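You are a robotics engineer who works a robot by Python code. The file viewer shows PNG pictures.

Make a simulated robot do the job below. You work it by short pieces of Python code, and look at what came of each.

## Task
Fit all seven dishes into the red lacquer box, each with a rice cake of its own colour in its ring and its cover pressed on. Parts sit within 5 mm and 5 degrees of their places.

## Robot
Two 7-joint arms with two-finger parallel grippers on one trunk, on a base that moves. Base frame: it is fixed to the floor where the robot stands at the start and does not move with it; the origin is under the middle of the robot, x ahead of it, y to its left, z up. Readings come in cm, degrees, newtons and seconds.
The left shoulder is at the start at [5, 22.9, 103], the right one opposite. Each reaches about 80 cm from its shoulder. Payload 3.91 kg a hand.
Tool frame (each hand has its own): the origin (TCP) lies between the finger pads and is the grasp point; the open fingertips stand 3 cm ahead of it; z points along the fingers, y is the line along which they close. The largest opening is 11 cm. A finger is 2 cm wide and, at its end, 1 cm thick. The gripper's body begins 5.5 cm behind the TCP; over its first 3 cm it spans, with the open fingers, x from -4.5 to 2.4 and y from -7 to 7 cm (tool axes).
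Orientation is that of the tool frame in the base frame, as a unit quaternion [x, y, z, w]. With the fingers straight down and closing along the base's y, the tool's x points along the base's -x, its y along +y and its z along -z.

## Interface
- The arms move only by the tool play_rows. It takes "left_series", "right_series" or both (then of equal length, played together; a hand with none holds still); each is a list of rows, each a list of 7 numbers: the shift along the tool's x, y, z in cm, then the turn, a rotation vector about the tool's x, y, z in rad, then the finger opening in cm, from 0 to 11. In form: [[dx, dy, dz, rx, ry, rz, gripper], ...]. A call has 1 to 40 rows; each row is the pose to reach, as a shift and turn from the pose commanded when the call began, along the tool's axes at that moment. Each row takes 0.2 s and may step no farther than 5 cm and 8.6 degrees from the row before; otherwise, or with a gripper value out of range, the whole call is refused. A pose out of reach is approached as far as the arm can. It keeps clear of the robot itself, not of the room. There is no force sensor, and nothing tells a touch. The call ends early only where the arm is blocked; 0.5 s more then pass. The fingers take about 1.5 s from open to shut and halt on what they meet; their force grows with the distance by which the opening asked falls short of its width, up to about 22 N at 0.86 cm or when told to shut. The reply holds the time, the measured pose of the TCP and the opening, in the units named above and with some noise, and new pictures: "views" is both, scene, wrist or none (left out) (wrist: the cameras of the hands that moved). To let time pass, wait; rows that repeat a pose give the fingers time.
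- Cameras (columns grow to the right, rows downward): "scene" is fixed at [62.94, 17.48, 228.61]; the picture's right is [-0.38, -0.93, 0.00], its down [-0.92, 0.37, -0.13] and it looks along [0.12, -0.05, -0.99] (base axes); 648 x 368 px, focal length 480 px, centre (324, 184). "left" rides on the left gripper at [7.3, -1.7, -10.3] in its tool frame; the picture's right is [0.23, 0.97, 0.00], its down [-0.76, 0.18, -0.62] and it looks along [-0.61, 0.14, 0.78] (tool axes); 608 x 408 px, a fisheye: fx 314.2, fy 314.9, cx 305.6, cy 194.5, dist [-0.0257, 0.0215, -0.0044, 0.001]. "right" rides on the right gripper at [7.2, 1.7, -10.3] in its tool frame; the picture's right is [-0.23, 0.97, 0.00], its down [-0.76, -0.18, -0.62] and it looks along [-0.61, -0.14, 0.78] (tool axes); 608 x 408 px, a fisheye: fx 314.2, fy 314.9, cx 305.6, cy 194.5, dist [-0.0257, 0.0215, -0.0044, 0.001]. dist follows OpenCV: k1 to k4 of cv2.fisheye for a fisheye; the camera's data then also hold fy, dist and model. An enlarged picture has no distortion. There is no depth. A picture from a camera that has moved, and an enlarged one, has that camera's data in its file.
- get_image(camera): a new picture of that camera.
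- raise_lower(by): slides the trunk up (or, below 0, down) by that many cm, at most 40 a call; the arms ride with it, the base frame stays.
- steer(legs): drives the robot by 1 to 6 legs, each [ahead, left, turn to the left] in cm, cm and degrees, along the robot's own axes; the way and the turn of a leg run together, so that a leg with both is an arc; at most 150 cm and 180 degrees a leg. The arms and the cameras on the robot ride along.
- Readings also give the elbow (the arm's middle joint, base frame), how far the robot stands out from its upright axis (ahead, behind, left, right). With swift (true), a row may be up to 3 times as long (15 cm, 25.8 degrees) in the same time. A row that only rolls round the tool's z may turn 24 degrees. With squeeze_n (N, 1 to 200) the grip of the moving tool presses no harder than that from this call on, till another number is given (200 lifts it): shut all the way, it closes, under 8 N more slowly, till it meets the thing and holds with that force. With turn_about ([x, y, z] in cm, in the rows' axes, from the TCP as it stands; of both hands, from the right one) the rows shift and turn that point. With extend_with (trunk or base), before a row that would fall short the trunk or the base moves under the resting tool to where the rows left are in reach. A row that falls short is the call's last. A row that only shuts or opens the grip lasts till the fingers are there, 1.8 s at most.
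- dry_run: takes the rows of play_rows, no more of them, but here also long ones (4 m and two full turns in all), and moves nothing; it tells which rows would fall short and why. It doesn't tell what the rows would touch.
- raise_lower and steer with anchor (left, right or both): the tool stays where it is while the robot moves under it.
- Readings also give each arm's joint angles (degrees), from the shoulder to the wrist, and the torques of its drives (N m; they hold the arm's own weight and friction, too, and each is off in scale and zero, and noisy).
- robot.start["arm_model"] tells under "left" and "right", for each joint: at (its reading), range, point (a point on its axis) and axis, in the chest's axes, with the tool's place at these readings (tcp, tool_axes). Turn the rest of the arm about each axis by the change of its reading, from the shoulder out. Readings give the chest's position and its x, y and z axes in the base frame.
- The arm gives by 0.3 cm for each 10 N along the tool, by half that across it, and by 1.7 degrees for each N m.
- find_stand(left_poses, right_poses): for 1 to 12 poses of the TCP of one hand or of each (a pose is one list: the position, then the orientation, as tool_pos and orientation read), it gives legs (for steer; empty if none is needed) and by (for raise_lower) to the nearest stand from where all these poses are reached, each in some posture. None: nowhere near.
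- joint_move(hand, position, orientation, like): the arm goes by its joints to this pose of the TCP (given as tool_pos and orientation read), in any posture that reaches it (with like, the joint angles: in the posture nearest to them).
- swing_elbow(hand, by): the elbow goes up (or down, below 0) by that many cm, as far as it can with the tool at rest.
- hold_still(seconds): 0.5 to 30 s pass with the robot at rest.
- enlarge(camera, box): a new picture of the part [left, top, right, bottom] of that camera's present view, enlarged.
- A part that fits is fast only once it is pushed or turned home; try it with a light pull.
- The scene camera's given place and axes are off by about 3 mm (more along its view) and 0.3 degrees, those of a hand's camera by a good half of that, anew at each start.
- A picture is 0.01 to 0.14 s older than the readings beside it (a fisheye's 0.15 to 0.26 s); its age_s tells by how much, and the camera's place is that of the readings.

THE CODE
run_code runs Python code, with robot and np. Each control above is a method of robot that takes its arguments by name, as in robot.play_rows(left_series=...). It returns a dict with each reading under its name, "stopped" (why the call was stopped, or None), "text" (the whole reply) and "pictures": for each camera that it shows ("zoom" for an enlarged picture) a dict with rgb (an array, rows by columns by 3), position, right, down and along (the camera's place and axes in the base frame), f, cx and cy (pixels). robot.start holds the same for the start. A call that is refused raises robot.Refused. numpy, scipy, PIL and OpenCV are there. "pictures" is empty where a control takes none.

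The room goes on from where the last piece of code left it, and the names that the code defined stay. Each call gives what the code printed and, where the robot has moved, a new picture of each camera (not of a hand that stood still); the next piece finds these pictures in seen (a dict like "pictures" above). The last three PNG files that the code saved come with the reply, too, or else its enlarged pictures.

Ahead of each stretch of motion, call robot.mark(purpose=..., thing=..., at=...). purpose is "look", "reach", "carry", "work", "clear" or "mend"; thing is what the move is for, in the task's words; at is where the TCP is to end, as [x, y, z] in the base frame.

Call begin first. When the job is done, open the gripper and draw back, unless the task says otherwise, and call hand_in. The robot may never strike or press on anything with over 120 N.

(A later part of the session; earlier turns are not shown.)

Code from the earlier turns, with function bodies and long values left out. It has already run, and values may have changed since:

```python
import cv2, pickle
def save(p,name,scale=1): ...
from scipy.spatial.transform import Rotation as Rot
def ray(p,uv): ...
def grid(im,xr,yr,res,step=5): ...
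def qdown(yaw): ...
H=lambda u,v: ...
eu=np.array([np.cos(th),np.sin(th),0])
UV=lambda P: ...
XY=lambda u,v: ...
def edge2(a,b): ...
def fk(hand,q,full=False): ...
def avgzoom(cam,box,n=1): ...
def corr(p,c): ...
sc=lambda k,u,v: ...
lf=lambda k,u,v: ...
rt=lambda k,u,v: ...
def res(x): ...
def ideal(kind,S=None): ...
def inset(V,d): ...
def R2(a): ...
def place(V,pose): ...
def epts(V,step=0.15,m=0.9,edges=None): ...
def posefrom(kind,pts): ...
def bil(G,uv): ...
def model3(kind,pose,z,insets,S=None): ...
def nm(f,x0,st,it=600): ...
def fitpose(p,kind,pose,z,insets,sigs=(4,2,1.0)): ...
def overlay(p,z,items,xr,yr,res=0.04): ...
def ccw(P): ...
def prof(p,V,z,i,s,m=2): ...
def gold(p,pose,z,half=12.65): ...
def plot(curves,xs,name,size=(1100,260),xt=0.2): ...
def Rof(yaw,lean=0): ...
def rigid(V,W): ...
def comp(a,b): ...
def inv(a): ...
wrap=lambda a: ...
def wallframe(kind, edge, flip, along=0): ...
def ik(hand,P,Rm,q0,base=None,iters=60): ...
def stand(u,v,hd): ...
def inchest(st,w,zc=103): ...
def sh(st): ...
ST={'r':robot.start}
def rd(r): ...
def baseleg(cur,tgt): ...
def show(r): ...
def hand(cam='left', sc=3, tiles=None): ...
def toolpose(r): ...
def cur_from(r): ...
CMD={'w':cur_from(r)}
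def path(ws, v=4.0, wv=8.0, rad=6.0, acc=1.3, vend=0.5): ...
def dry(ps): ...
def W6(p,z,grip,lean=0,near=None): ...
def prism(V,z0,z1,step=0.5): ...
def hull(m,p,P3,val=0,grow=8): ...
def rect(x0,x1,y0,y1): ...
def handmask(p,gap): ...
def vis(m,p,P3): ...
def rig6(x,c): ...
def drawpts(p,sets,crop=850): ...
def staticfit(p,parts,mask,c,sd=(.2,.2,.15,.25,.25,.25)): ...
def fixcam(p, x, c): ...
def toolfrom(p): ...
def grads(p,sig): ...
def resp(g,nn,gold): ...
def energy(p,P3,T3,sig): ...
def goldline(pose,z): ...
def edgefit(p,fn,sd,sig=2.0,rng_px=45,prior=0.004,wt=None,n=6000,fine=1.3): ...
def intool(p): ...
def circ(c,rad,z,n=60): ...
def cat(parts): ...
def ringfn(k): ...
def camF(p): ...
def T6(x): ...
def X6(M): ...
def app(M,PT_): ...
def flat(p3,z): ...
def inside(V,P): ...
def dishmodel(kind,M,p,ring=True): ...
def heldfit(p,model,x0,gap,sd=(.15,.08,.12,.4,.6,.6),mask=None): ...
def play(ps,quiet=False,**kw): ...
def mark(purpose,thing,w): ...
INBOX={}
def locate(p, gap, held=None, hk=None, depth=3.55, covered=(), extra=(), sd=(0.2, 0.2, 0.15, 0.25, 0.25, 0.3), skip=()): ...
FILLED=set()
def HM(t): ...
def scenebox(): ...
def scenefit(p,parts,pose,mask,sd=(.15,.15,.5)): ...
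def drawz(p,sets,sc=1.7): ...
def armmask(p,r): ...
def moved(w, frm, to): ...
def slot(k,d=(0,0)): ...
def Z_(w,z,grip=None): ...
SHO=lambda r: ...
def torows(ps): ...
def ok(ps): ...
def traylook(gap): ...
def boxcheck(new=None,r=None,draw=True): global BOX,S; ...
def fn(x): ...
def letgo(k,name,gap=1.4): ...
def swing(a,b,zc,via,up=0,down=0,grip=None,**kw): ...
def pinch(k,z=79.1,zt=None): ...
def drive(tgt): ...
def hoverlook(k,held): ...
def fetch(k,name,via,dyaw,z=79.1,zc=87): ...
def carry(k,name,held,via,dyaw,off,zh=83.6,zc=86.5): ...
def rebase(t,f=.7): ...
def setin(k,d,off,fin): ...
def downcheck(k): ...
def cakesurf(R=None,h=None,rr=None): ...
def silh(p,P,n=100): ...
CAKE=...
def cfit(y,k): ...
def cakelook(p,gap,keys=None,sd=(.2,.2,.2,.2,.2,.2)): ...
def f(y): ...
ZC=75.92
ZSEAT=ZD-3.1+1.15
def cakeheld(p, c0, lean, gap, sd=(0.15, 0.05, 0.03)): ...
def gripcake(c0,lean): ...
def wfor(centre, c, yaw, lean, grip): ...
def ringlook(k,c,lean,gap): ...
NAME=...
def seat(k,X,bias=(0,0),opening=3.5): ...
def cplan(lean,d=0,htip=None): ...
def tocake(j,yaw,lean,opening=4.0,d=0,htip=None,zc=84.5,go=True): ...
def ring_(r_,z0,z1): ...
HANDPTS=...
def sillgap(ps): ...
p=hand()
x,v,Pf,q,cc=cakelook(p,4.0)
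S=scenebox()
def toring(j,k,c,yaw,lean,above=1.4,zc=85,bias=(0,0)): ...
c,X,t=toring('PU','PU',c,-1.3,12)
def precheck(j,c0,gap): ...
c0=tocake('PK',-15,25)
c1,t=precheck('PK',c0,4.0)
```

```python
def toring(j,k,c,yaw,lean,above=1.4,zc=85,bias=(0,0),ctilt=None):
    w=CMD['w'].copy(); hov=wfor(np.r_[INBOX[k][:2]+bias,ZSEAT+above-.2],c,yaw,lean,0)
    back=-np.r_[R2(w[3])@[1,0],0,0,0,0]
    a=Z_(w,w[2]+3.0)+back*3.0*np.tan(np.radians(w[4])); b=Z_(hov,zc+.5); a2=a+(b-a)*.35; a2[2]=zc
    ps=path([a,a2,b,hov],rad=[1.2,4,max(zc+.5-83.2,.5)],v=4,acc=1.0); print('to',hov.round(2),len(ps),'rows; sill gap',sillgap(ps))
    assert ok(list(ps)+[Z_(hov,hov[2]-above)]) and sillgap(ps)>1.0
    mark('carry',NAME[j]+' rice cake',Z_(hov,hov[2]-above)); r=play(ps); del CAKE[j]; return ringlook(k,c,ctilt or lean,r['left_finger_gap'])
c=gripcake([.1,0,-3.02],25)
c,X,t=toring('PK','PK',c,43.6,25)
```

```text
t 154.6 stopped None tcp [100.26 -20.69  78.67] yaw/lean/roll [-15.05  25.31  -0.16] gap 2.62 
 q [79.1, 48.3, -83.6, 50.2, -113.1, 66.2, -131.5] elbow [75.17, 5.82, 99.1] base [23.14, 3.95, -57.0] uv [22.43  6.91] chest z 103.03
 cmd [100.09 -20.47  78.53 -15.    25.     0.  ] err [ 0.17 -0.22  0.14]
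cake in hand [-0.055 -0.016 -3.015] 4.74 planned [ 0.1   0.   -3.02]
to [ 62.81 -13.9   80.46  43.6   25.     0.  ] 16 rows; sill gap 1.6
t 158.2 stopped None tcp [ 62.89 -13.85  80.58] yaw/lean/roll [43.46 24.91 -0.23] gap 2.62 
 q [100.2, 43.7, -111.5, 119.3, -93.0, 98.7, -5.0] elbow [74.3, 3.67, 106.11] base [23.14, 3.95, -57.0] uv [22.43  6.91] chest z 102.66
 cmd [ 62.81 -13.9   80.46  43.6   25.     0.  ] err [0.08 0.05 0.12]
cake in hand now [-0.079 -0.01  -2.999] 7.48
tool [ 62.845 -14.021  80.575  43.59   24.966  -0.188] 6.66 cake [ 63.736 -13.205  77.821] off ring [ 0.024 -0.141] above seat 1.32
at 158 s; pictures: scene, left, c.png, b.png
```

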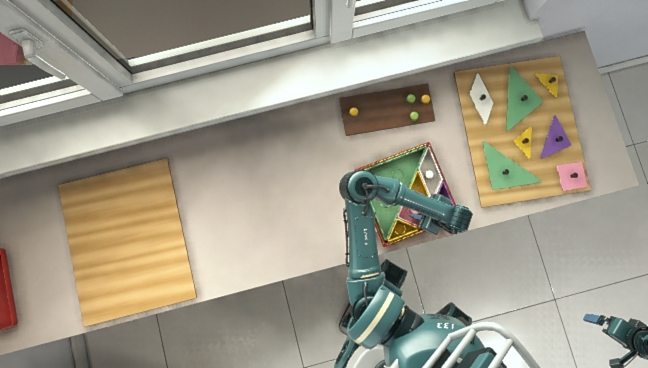

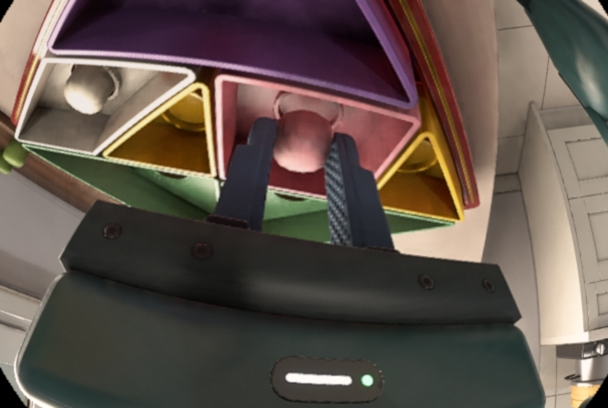

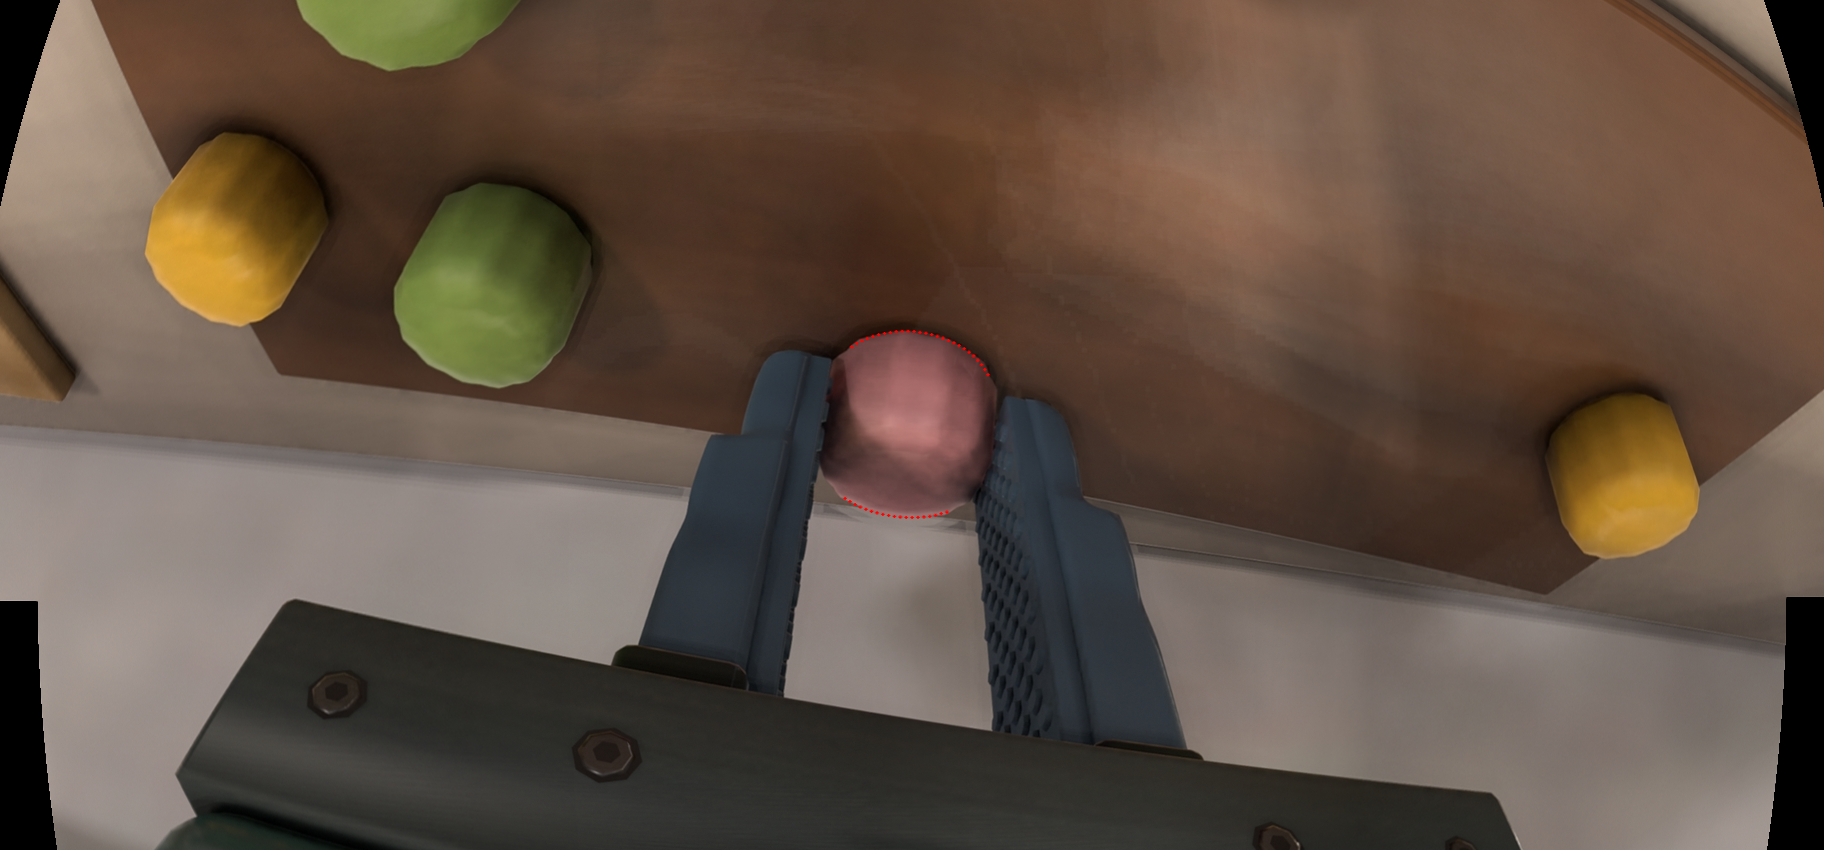

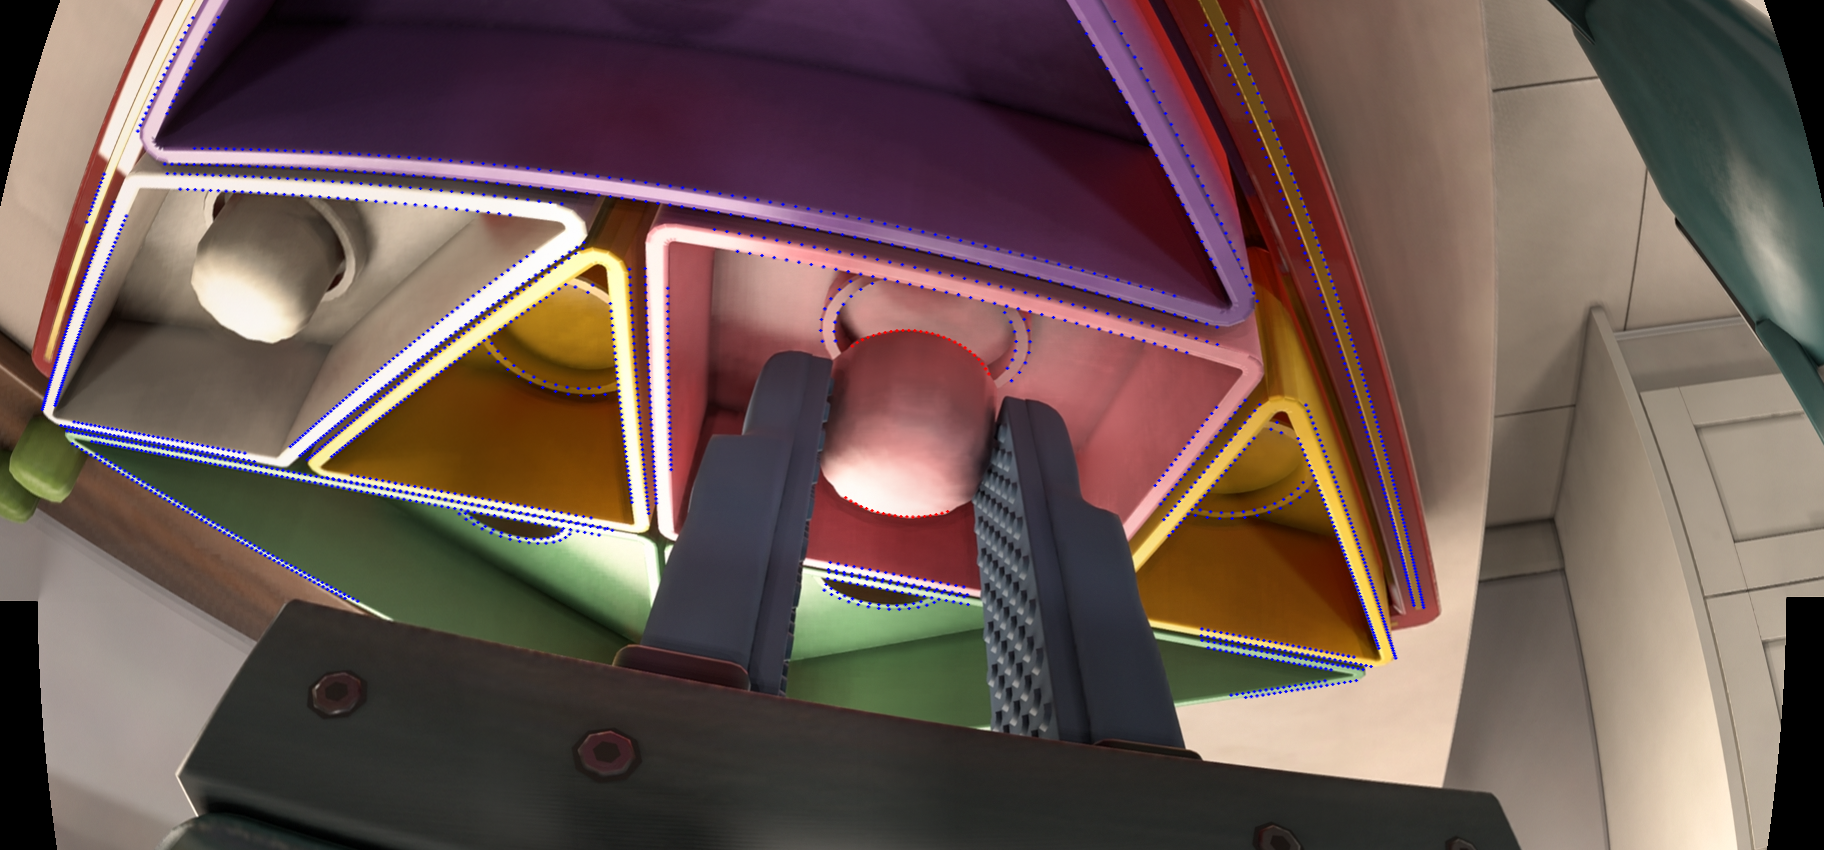

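```python
print(CMD['w'],X)
r_=seat('PK',X,opening=3.4)
print(r_, CMD['w'], FILLED)
import inspect
```

```text
[ 62.815 -13.896  80.456  43.6    25.      0.   ] [ 63.736 -13.205  77.821]
t 159.3 stopped None tcp [ 62.89 -13.77  79.18] yaw/lean/roll [43.42 25.09 -0.05] gap 2.62 
 q [98.6, 43.5, -112.4, 119.0, -94.7, 97.5, -4.6] elbow [74.63, 3.11, 105.68] base [23.14, 3.95, -57.0] uv [22.43  6.91] chest z 102.66
 cmd [ 62.79 -13.76  79.16  43.6   25.     0.  ] err [ 0.1  -0.01  0.02]
z lag -0.11
None [ 62.791 -13.755  79.165  43.6    25.      3.4  ] {'WH', 'PU', 'PK'}
at 160 s; pictures: scene, left
```

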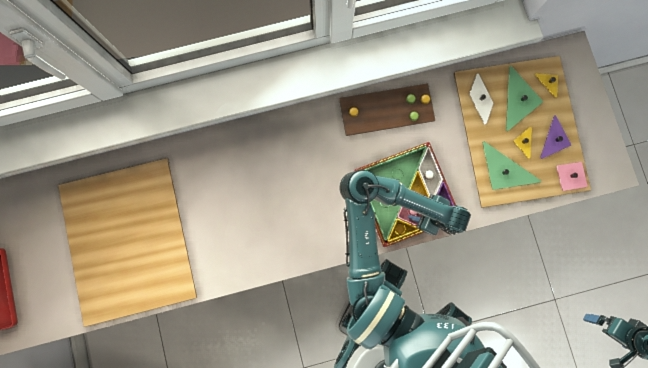

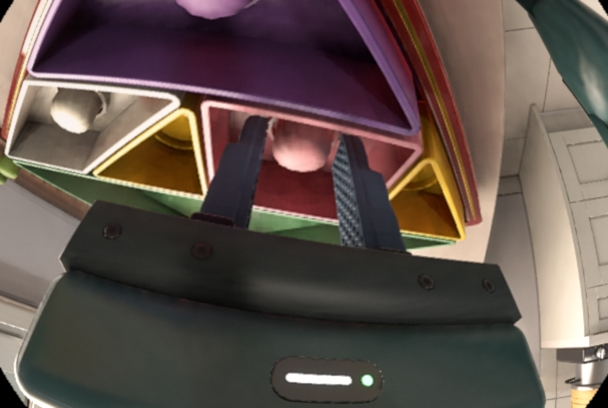

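```python
def tolow(j,yaw,lean,opening=4.0,d=0,htip=None,zc=83.5,run=9,via=()):
    c0=cplan(lean,d,htip); tgt=wfor(np.r_[CAKE[j],ZC-.2],c0,yaw,lean,opening); w=CMD['w'].copy()
    back=-np.r_[R2(yaw)@[1,0],0,0,0,0]
    a=Z_(w,zc+.7); b=Z_(tgt,zc)+back*run; m_=Z_(tgt,tgt[2]+2.0)+back*1.6
    ps=path([a]+list(via)+[b,m_,tgt],rad=[max(zc+.7-w[2]-3,.5)]+[8]*len(via)+[5,1.2],v=4.2,acc=1.0)
    return c0,tgt,ps
for lean in (6,8,10,12):
    c0,tgt,ps=tolow('Ya',-3,lean,d=.62,htip=1.05)
    print(lean,tgt.round(2),len(ps),sillgap(ps),sillgap([tgt]),sillgap([Z_(tgt,tgt[2]+1)]))
c0,tgt,ps=tolow('Ya',-3,10,d=.62,htip=1.05)
print(ps.round(1)); print(ok(ps))
hov=wfor(np.r_[INBOX['Y2'][:2],ZSEAT-.2],c0,-1.1,5.5,0); print(hov)
print(ok([Z_(CMD['w'],84),Z_(tgt,84),tgt,Z_(tgt,84),Z_(hov,84),hov]))
print(HANDPTS.min(0),HANDPTS.max(0),len(HANDPTS))
```

```text
6 [99.88 -7.98 78.6  -3.    6.    4.  ] 15 0.1 0.1 0.1
8 [99.77 -7.97 78.59 -3.    8.    4.  ] 15 0.6 0.6 0.4
10 [99.67 -7.96 78.57 -3.   10.    4.  ] 15 1.1 1.1 0.8
12 [99.57 -7.96 78.55 -3.   12.    4.  ] 15 1.7 1.7 1.3
[[ 62.8 -13.8  79.8  43.6  25.    3.4]
 [ 62.8 -13.8  81.3  43.6  25.    3.4]
 [ 63.3 -13.6  83.7  42.7  24.7   3.4]
 [ 66.7 -12.9  84.1  37.1  22.9   3.5]
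 [ 70.7 -12.   84.   30.4  20.8   3.6]
 [ 74.7 -11.1  83.9  23.7  18.6   3.7]
 [ 78.7 -10.2  83.8  17.   16.4   3.7]
 [ 82.7  -9.3  83.7  10.3  14.3   3.8]
 [ 86.7  -8.4  83.6   3.7  12.2   3.9]
 [ 90.7  -7.8  83.1  -1.3  10.5   4. ]
 [ 94.2  -7.7  82.1  -3.   10.    4. ]
 [ 96.9  -7.8  81.1  -3.   10.    4. ]
 [ 98.6  -7.9  79.9  -3.   10.    4. ]
 [ 99.4  -7.9  79.   -3.   10.    4. ]
 [ 99.7  -8.   78.6  -3.   10.    4. ]]
True
[59.264 -6.921 79.235 -1.1    5.5    0.   ]
True
[ -5.   -6.5 -23. ] [10.   6.5 -5.4] 808
at 160 s; pictures: scene
```

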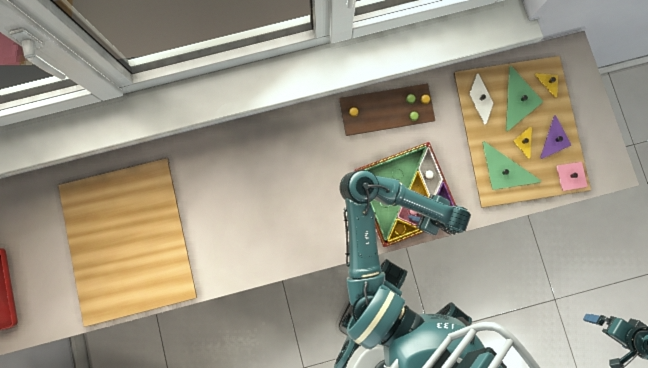

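```python
c0,tgt,ps=tolow('Ya',-4,12,d=.62,htip=1.05)
print(sillgap(ps)); assert ok(ps) and sillgap(ps)>1.2
mark('reach','yellow rice cake',tgt); r=play(ps)
c,t=precheck('Ya',c0,r['left_finger_gap'])
```

```text
1.7
t 163.4 stopped None tcp [99.72 -7.98 78.59] yaw/lean/roll [-4.12 12.07 -0.26] gap 3.92 
 q [94.5, 63.8, -110.4, 59.9, -89.3, 68.8, -129.7] elbow [76.0, 14.08, 103.52] base [23.14, 3.95, -57.0] uv [22.43  6.91] chest z 103.1
 cmd [99.57 -7.94 78.55 -4.   12.    4.  ] err [ 0.15 -0.04  0.04]
tool [99.689 -7.964 78.63  -4.249 11.907 -0.844] 4.93 cake in hand frame [ 0.539  0.066 -2.883] planned [ 0.627  0.    -3.031]
at 163 s; pictures: scene, left, b.png, a.png
```

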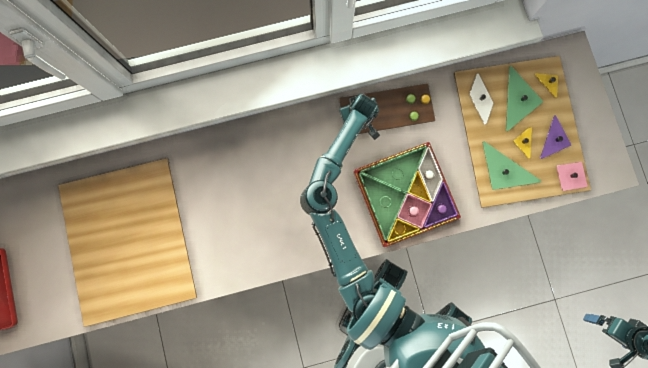

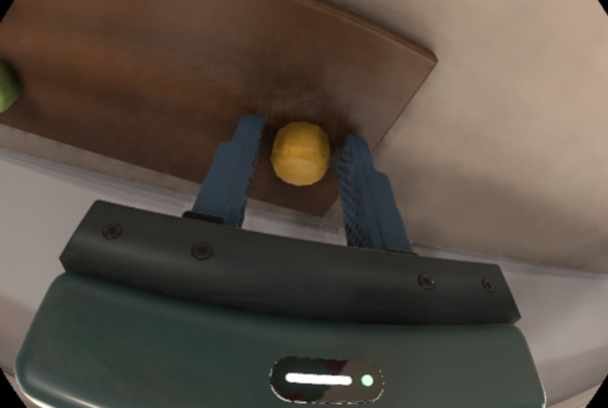

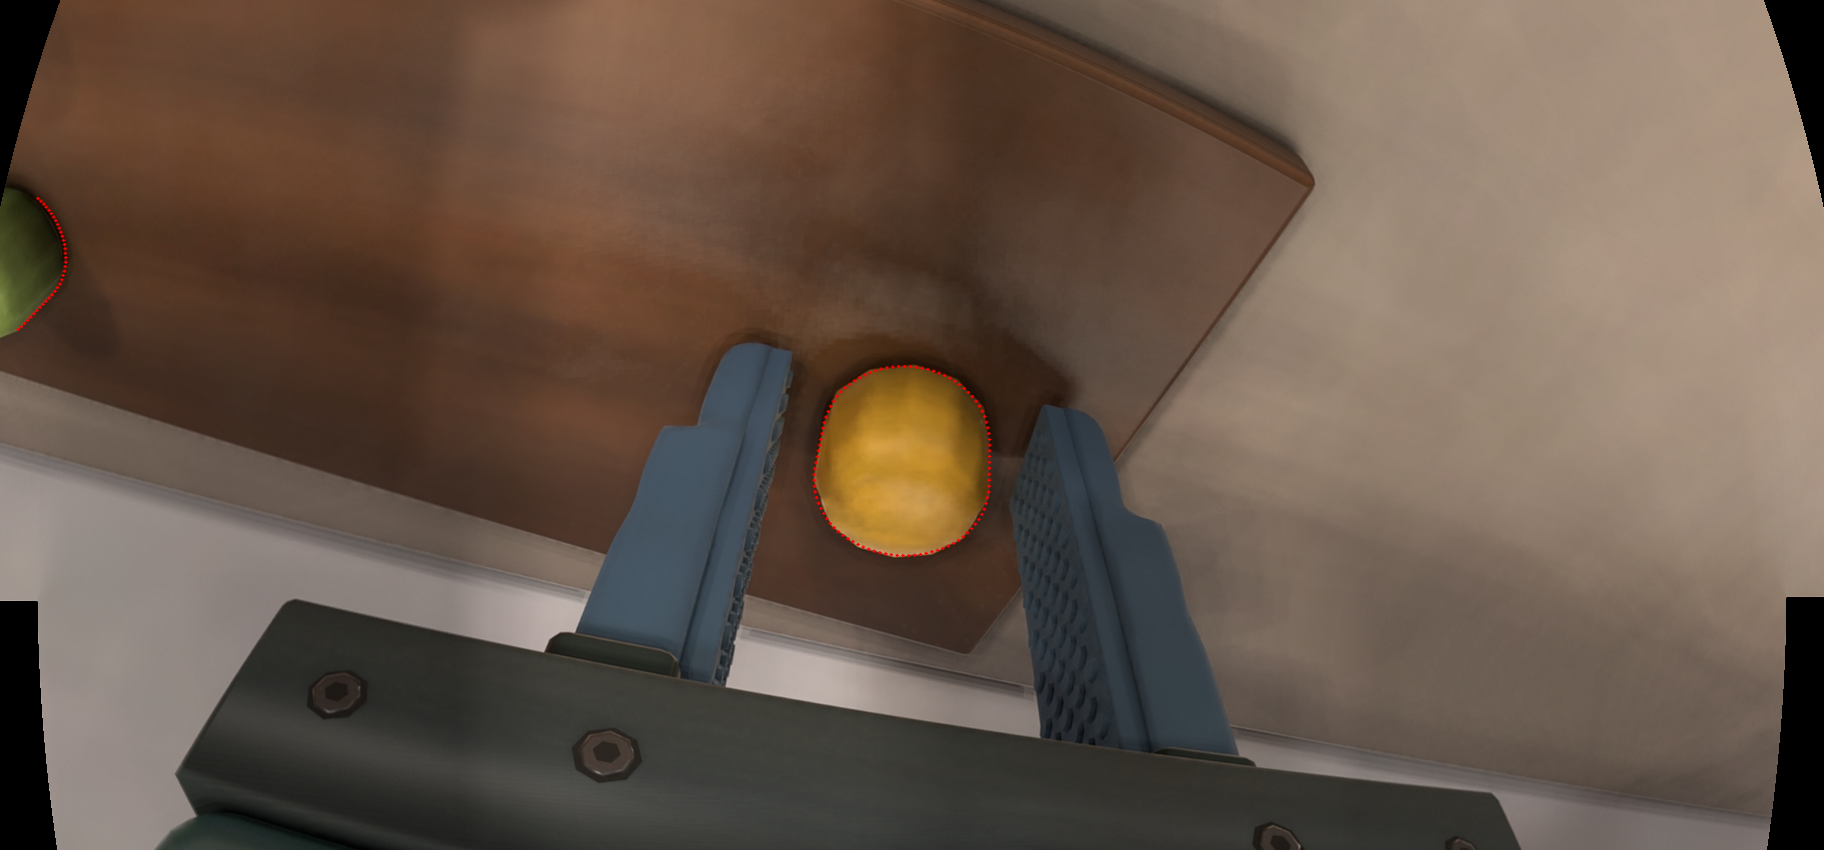

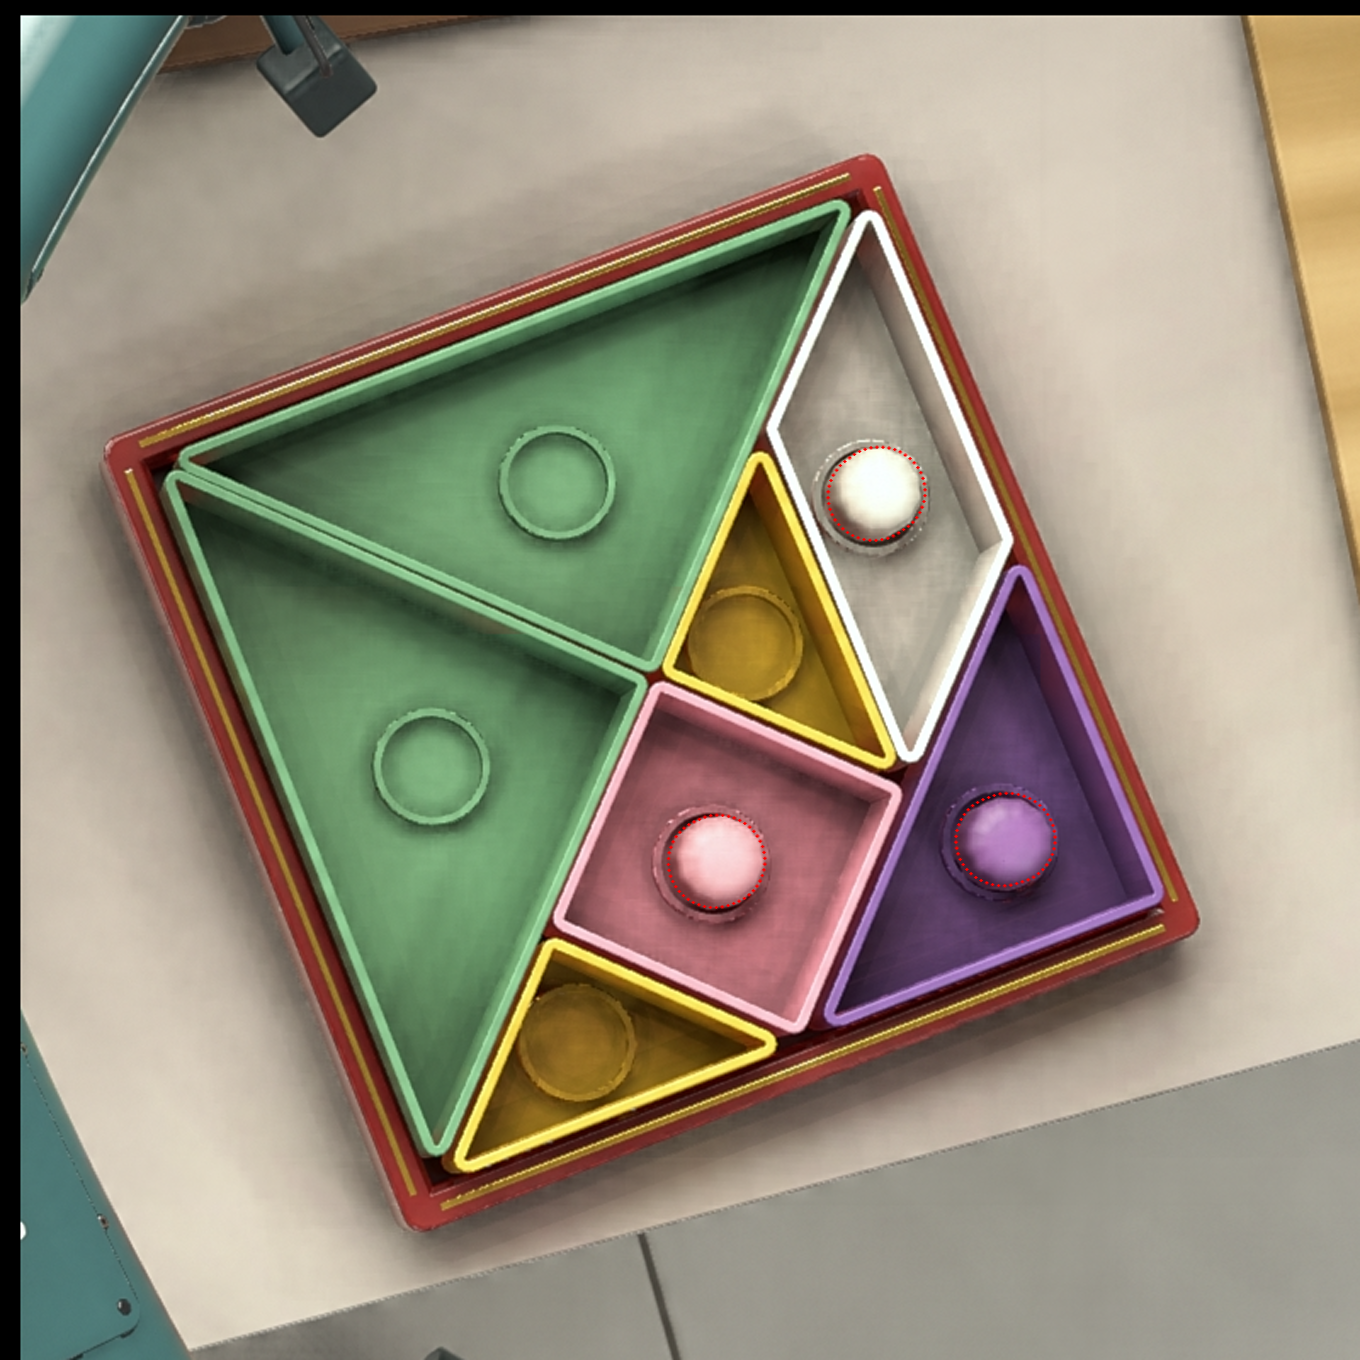

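```python
p=hand(); tt=intool(p)
def onx(uv,x=1.0):
    d=ray(tt,uv); return tt['position']+d*((x-tt['position'][0])/d[:,0])[:,None]
for nm_,uv in dict(Ltip_in=(791,351),Ltip_out=(738,345),Lout_mid=(715,375),Lout_low=(699,425),Lstep=(665,428),Lknee=(632,505),Lbase=(578,630),Rtip_in=(1044,405),Rtip_out=(1088,414),Rout_mid=(1108,440),Rout_low=(1126,510),Rstep=(1160,523),Rknee=(1186,610),Rbase=(1238,756)).items():
    print(nm_,onx([uv])[0].round(2))
save(cv2.resize(p['rgb'][300:720,520:1300],None,fx=2,fy=2,interpolation=cv2.INTER_CUBIC),'a.png')
print(ST['r']['left_finger_gap'])
```

```text
Ltip_in [ 1.   -2.07  2.96]
Ltip_out [ 1.   -2.88  2.83]
Lout_mid [ 1.   -3.04  1.72]
Lout_low [ 1.   -2.98  0.26]
Lstep [ 1.   -3.39  0.04]
Lknee [ 1.   -3.38 -1.73]
Lbase [ 1.   -3.41 -3.87]
Rtip_in [1.  2.  2.9]
Rtip_out [1.   2.75 2.95]
Rout_mid [1.   2.96 2.2 ]
Rout_low [1.   2.88 0.24]
Rstep [1.   3.37 0.1 ]
Rknee [ 1.    3.31 -1.77]
Rbase [ 1.    3.38 -4.13]
3.92
at 163 s; pictures: a.png
```

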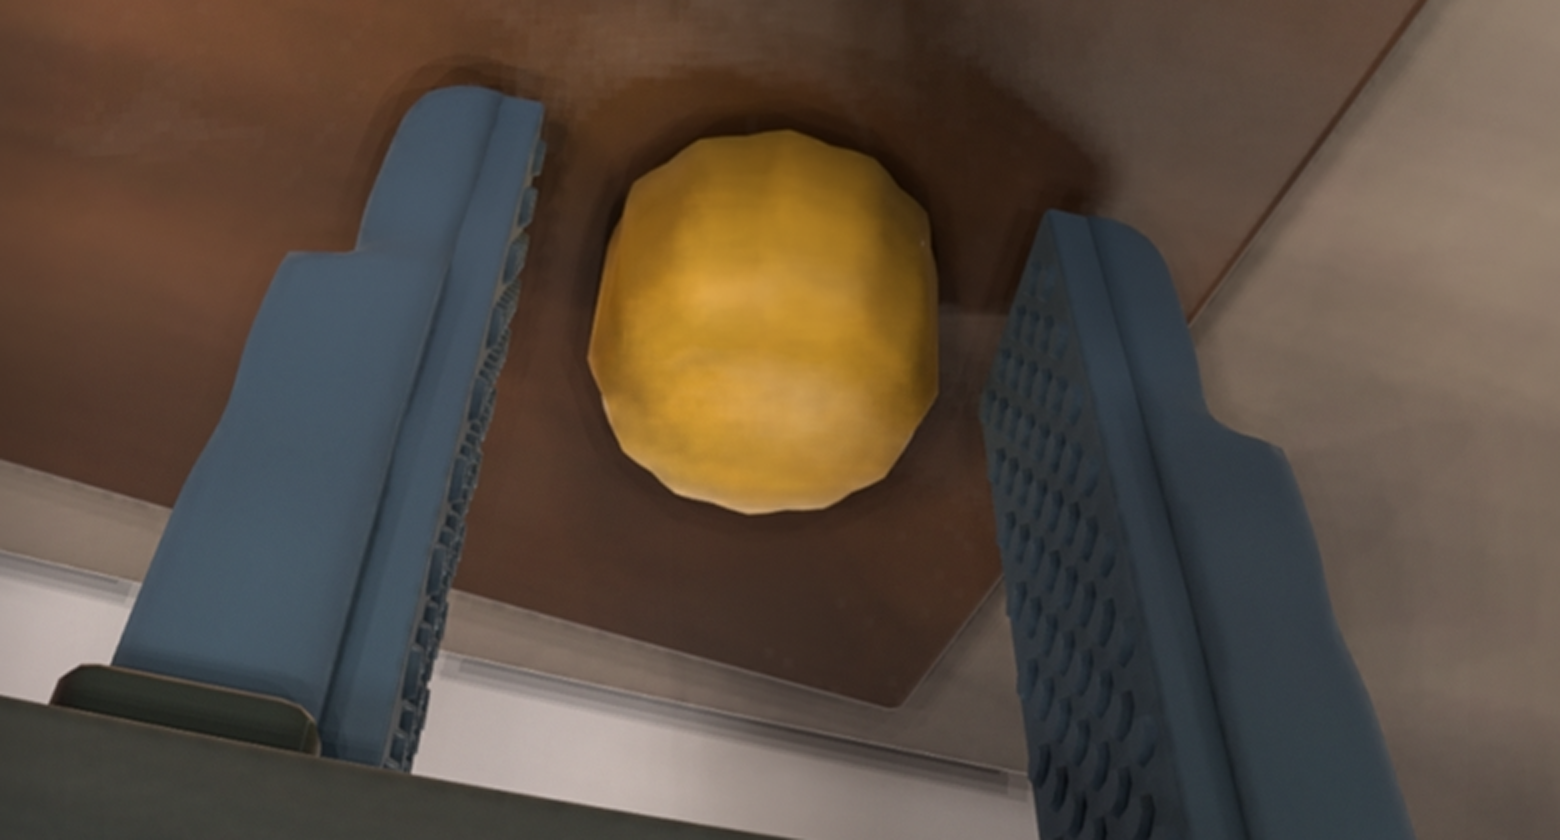

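```python
w=CMD['w'].copy(); w1=w.copy(); w1[:2]+=R2(w[3])@[-.11,.03]; w1[2]+=.08
play([w1],quiet=True)
c=gripcake(c0,12)
```

```text
t 165.1 stopped None tcp [99.77 -8.07 78.74] yaw/lean/roll [-4.01 12.18 -0.26] gap 2.67 
 q [94.7, 64.0, -110.3, 60.3, -89.5, 69.0, -129.4] elbow [76.03, 14.15, 103.59] base [23.14, 3.95, -57.0] uv [22.43  6.91] chest z 103.1
 cmd [99.46 -7.9  78.63 -4.   12.    0.  ] err [ 0.31 -0.17  0.11]
cake in hand [ 0.569 -0.019 -2.969] 6.48 planned [ 0.63  0.   -3.03]
at 165 s; pictures: scene, left, c.png
```

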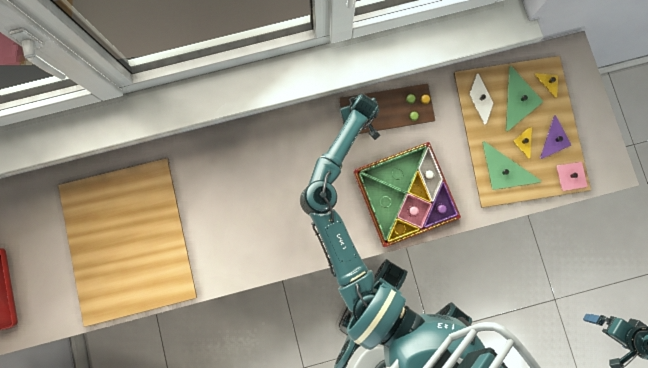

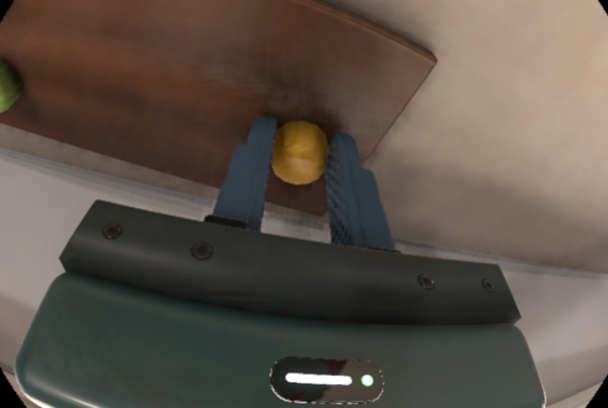

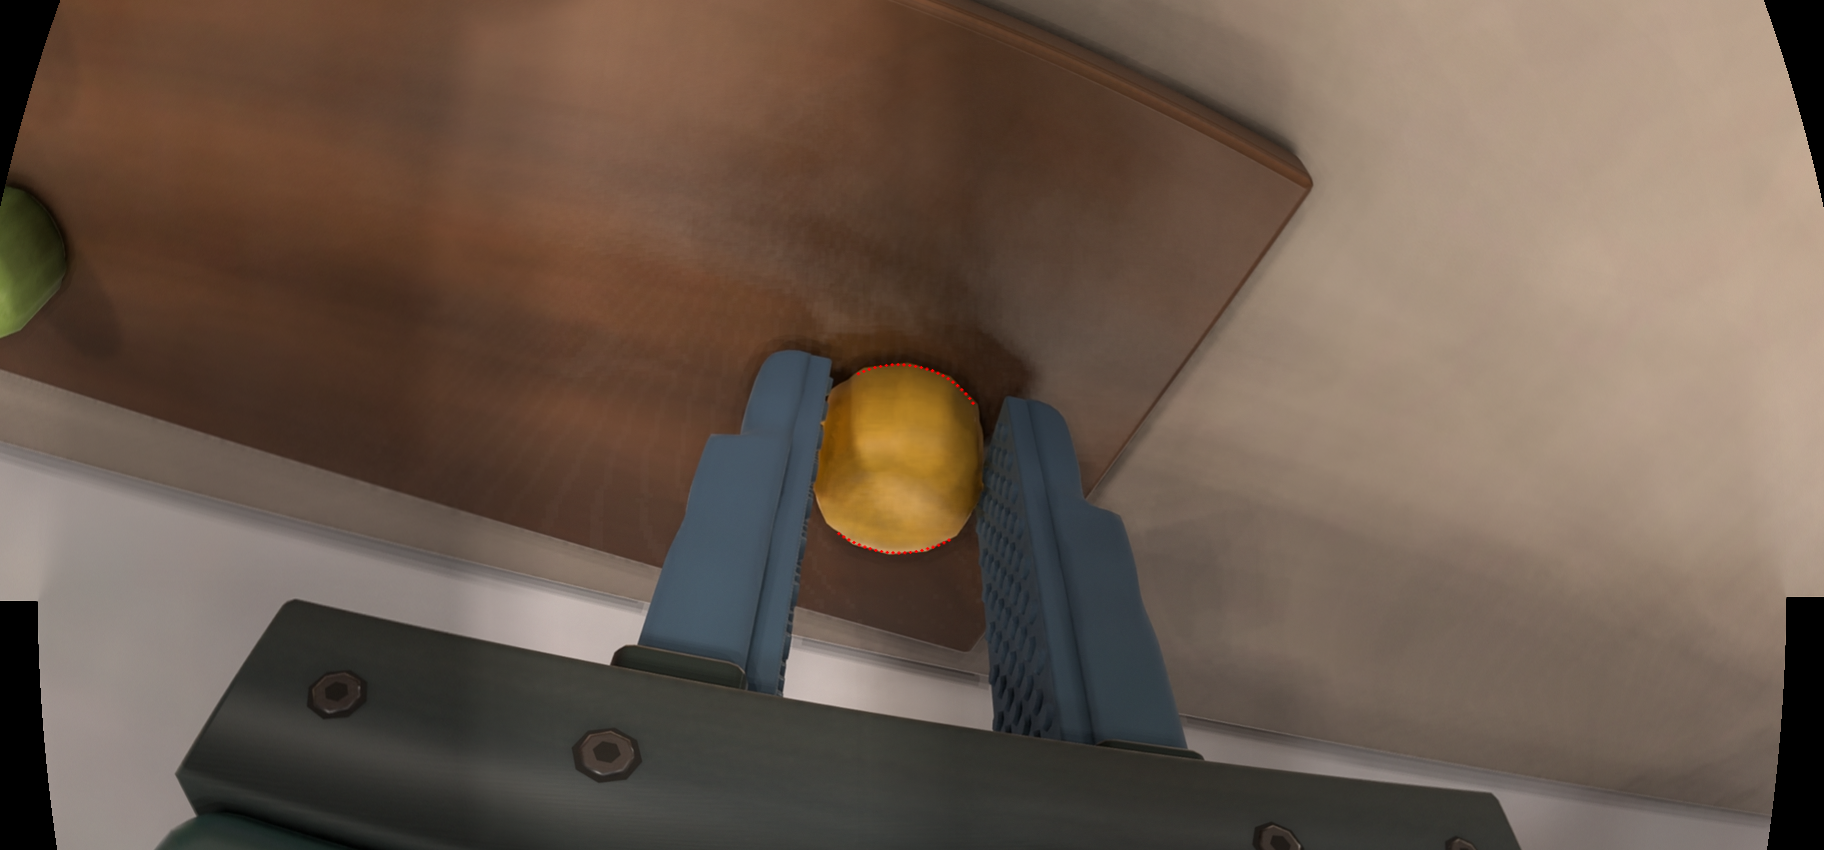

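```python
def toring2(j,k,c,yaw,lean,ctilt,above=2.5,zc=84.4,bias=(0,0),via=(),go=True):
    w=CMD['w'].copy(); hov=wfor(np.r_[INBOX[k][:2]+bias,ZSEAT+above-.2],c,yaw,lean,0)
    back=-np.r_[R2(w[3])@[1,0],0,0,0,0]
    a=Z_(w,w[2]+2.0)+back*.9; a2=Z_(w,zc)+back*8; b=Z_(hov,zc+.3)
    ps=path([a,a2]+list(via)+[b,hov],rad=[1.2,4]+[10]*len(via)+[max(zc+.3-83.3,.5)],v=4,acc=1.0); print('to',hov.round(2),len(ps),'rows; sill gap',sillgap(ps))
    print(ps.round(1))
    assert ok(list(ps)+[Z_(hov,hov[2]-above)]) and sillgap(ps)>1.0
    if not go: return
    mark('carry',NAME[j]+' rice cake',Z_(hov,hov[2]-above)); r=play(ps); del CAKE[j]; return ringlook(k,c,ctilt,r['left_finger_gap'])
bias=R2(-1.1)@[-.06,0]
c,X,t=toring2('Ya','Y2',c,-1.1,6,12,bias=bias)
```

```text
to [59.24 -6.9  81.69 -1.1   6.    0.  ] 16 rows; sill gap 1.7
[[99.2 -7.9 79.2 -4.  12.   0. ]
 [98.5 -7.8 80.5 -4.  12.   0. ]
 [96.4 -7.7 81.8 -4.  12.   0. ]
 [93.3 -7.5 83.3 -4.  12.   0. ]
 [89.6 -7.3 84.3 -3.8 11.6  0. ]
 [85.8 -7.3 84.5 -3.5 10.9  0. ]
 [82.  -7.2 84.5 -3.1 10.2  0. ]
 [78.2 -7.2 84.5 -2.8  9.5  0. ]
 [74.4 -7.1 84.6 -2.5  8.8  0. ]
 [70.6 -7.1 84.6 -2.1  8.1  0. ]
 [66.8 -7.  84.6 -1.8  7.4  0. ]
 [63.2 -7.  84.7 -1.5  6.7  0. ]
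 [60.5 -6.9 84.7 -1.2  6.2  0. ]
 [59.2 -6.9 83.4 -1.1  6.   0. ]
 [59.2 -6.9 82.2 -1.1  6.   0. ]
 [59.2 -6.9 81.7 -1.1  6.   0. ]]
t 168.7 stopped None tcp [59.4  -6.82 81.73] yaw/lean/roll [-1.36  6.08 -0.27] gap 2.67 
 q [104.0, 68.1, -111.3, 143.7, -98.5, 84.6, -48.8] elbow [75.83, 16.72, 105.5] base [23.14, 3.95, -57.0] uv [22.43  6.91] chest z 102.98
 cmd [59.24 -6.9  81.69 -1.1   6.    0.  ] err [0.16 0.08 0.04]
cake in hand now [ 0.554 -0.024 -2.958] 6.43
tool [59.228 -6.962 81.787 -1.296  6.062 -0.345] 6.44 cake [60.098 -7.021 78.899] off ring [-0.079 -0.083] above seat 2.4
at 169 s; pictures: scene, left, b.png
```

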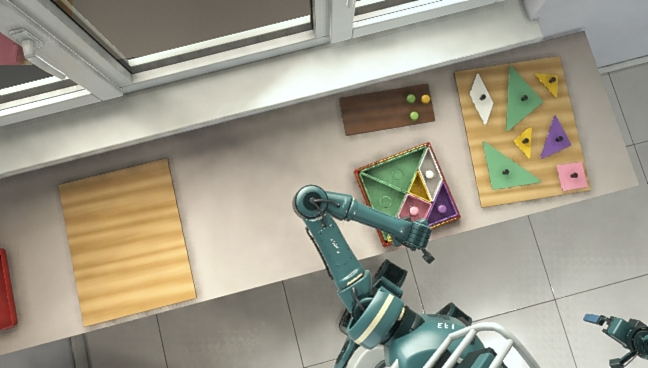

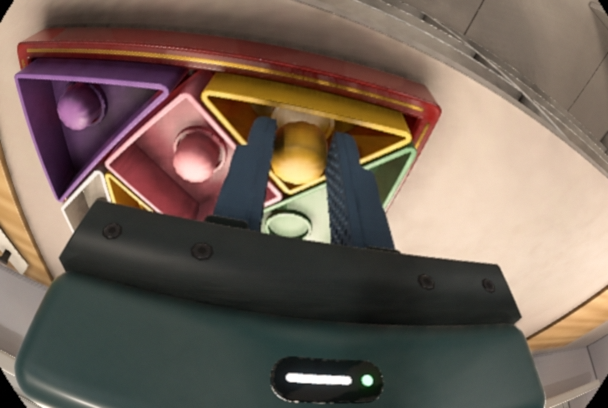

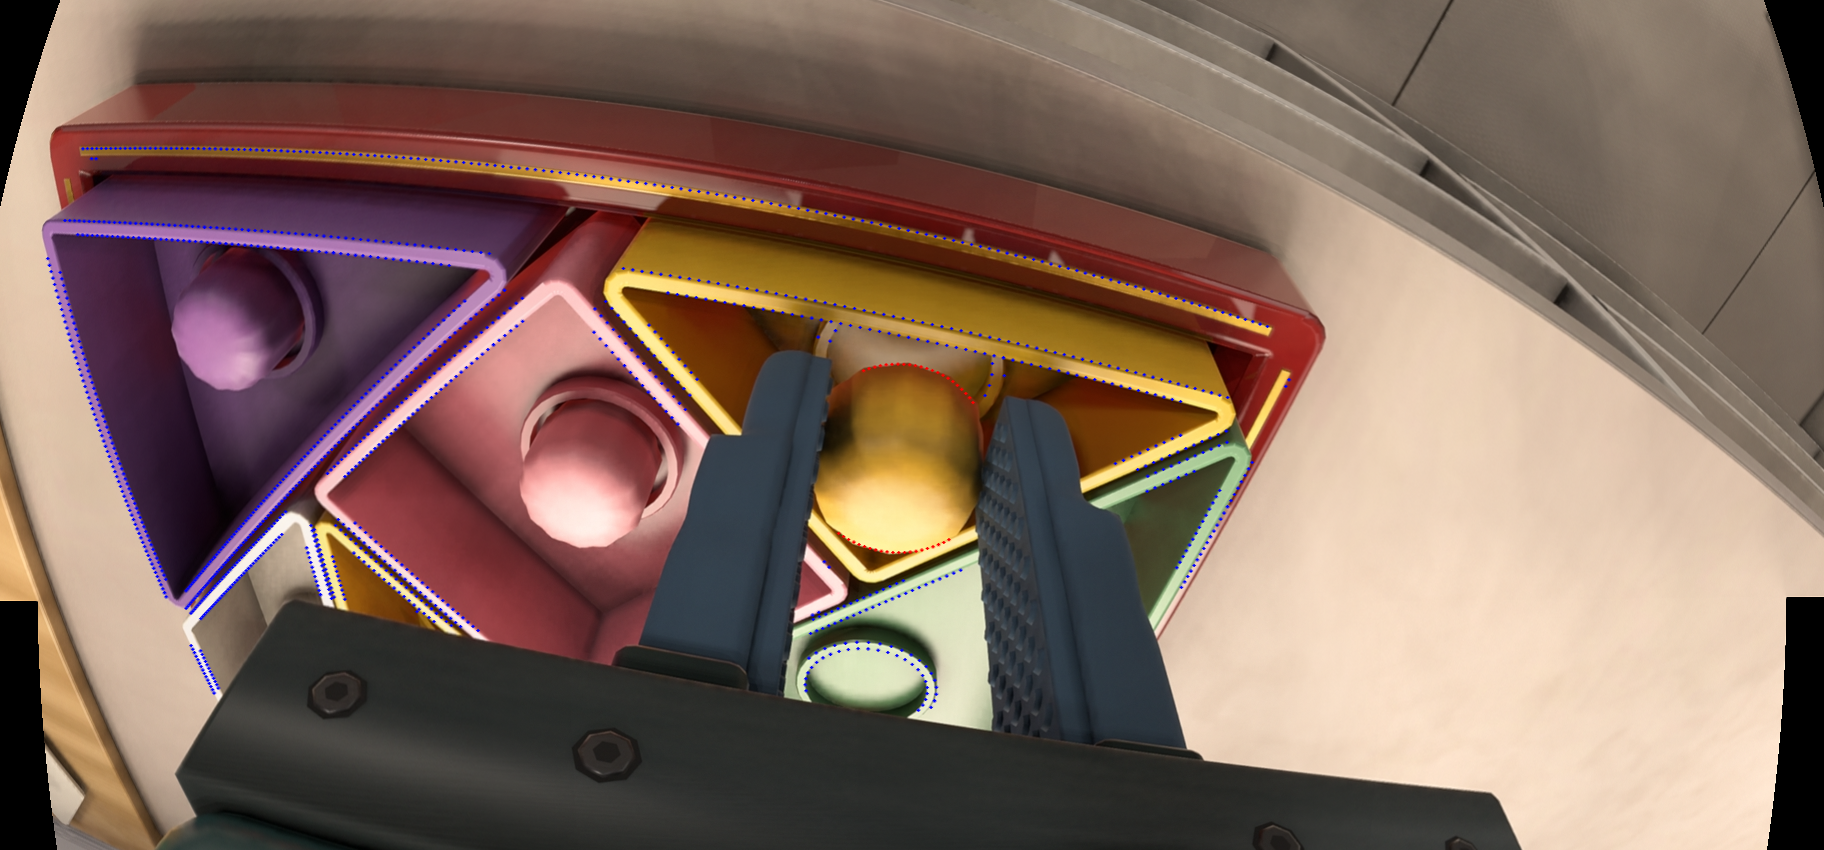

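```python
def seat2(k,X,bias=(0,0),opening=3.1,spare=.08):
    w=CMD['w'].copy(); e0=cur_from(ST['r'])[2]-w[2]; w1=w.copy(); w1[:2]+=INBOX[k][:2]+bias-X[:2]; dz=X[2]-ZSEAT-spare
    r=play(path([Z_(w1,w[2]-.25),Z_(w1,w[2]-dz)],v=.6,acc=.35,vend=.2,rad=.1)); e=cur_from(r)[2]-CMD['w'][2]-e0; print('z lag',round(e,2))
    assert e<.25
    mark('clear',NAME[k]+' rice cake',Z_(w1,84)); r=play([Z_(CMD['w'],CMD['w'][2],opening)]); FILLED.add(k)
seat2('Y2',X,bias=bias,opening=3.15,spare=.13)
p=hand(); tl,qq,v,Ps,q=locate(p,ST['r']['left_finger_gap']); print(tl,v)
save(drawpts(qq,[(silh(qq,cakesurf()+np.r_[INBOX['Y2'][:2],ZSEAT])[0],(255,0,0))]),'b.png')
```

```text
t 170.5 stopped None tcp [59.36 -6.77 79.36] yaw/lean/roll [-1.24  6.2  -0.39] gap 2.67 
 q [104.5, 67.3, -116.8, 143.3, -102.4, 81.4, -47.9] elbow [75.62, 16.03, 105.05] base [23.14, 3.95, -57.0] uv [22.43  6.91] chest z 102.46
 cmd [59.26 -6.82 79.42 -1.1   6.    0.  ] err [ 0.1   0.05 -0.06]
z lag -0.1
t 171.1 stopped None tcp [59.33 -6.7  79.31] yaw/lean/roll [-1.24  6.2  -0.39] gap 3.13 
 q [104.4, 67.2, -116.9, 143.3, -102.5, 81.4, -47.8] elbow [75.58, 16.07, 104.78] base [23.14, 3.95, -57.0] uv [22.43  6.91] chest z 102.47
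 cmd [59.26 -6.82 79.42 -1.1   6.    3.15] err [ 0.07  0.12 -0.11]
[59.345 -6.844 79.278 -1.303  6.404 -0.423] 5.946313218838919
at 171 s; pictures: scene, left, b.png
```

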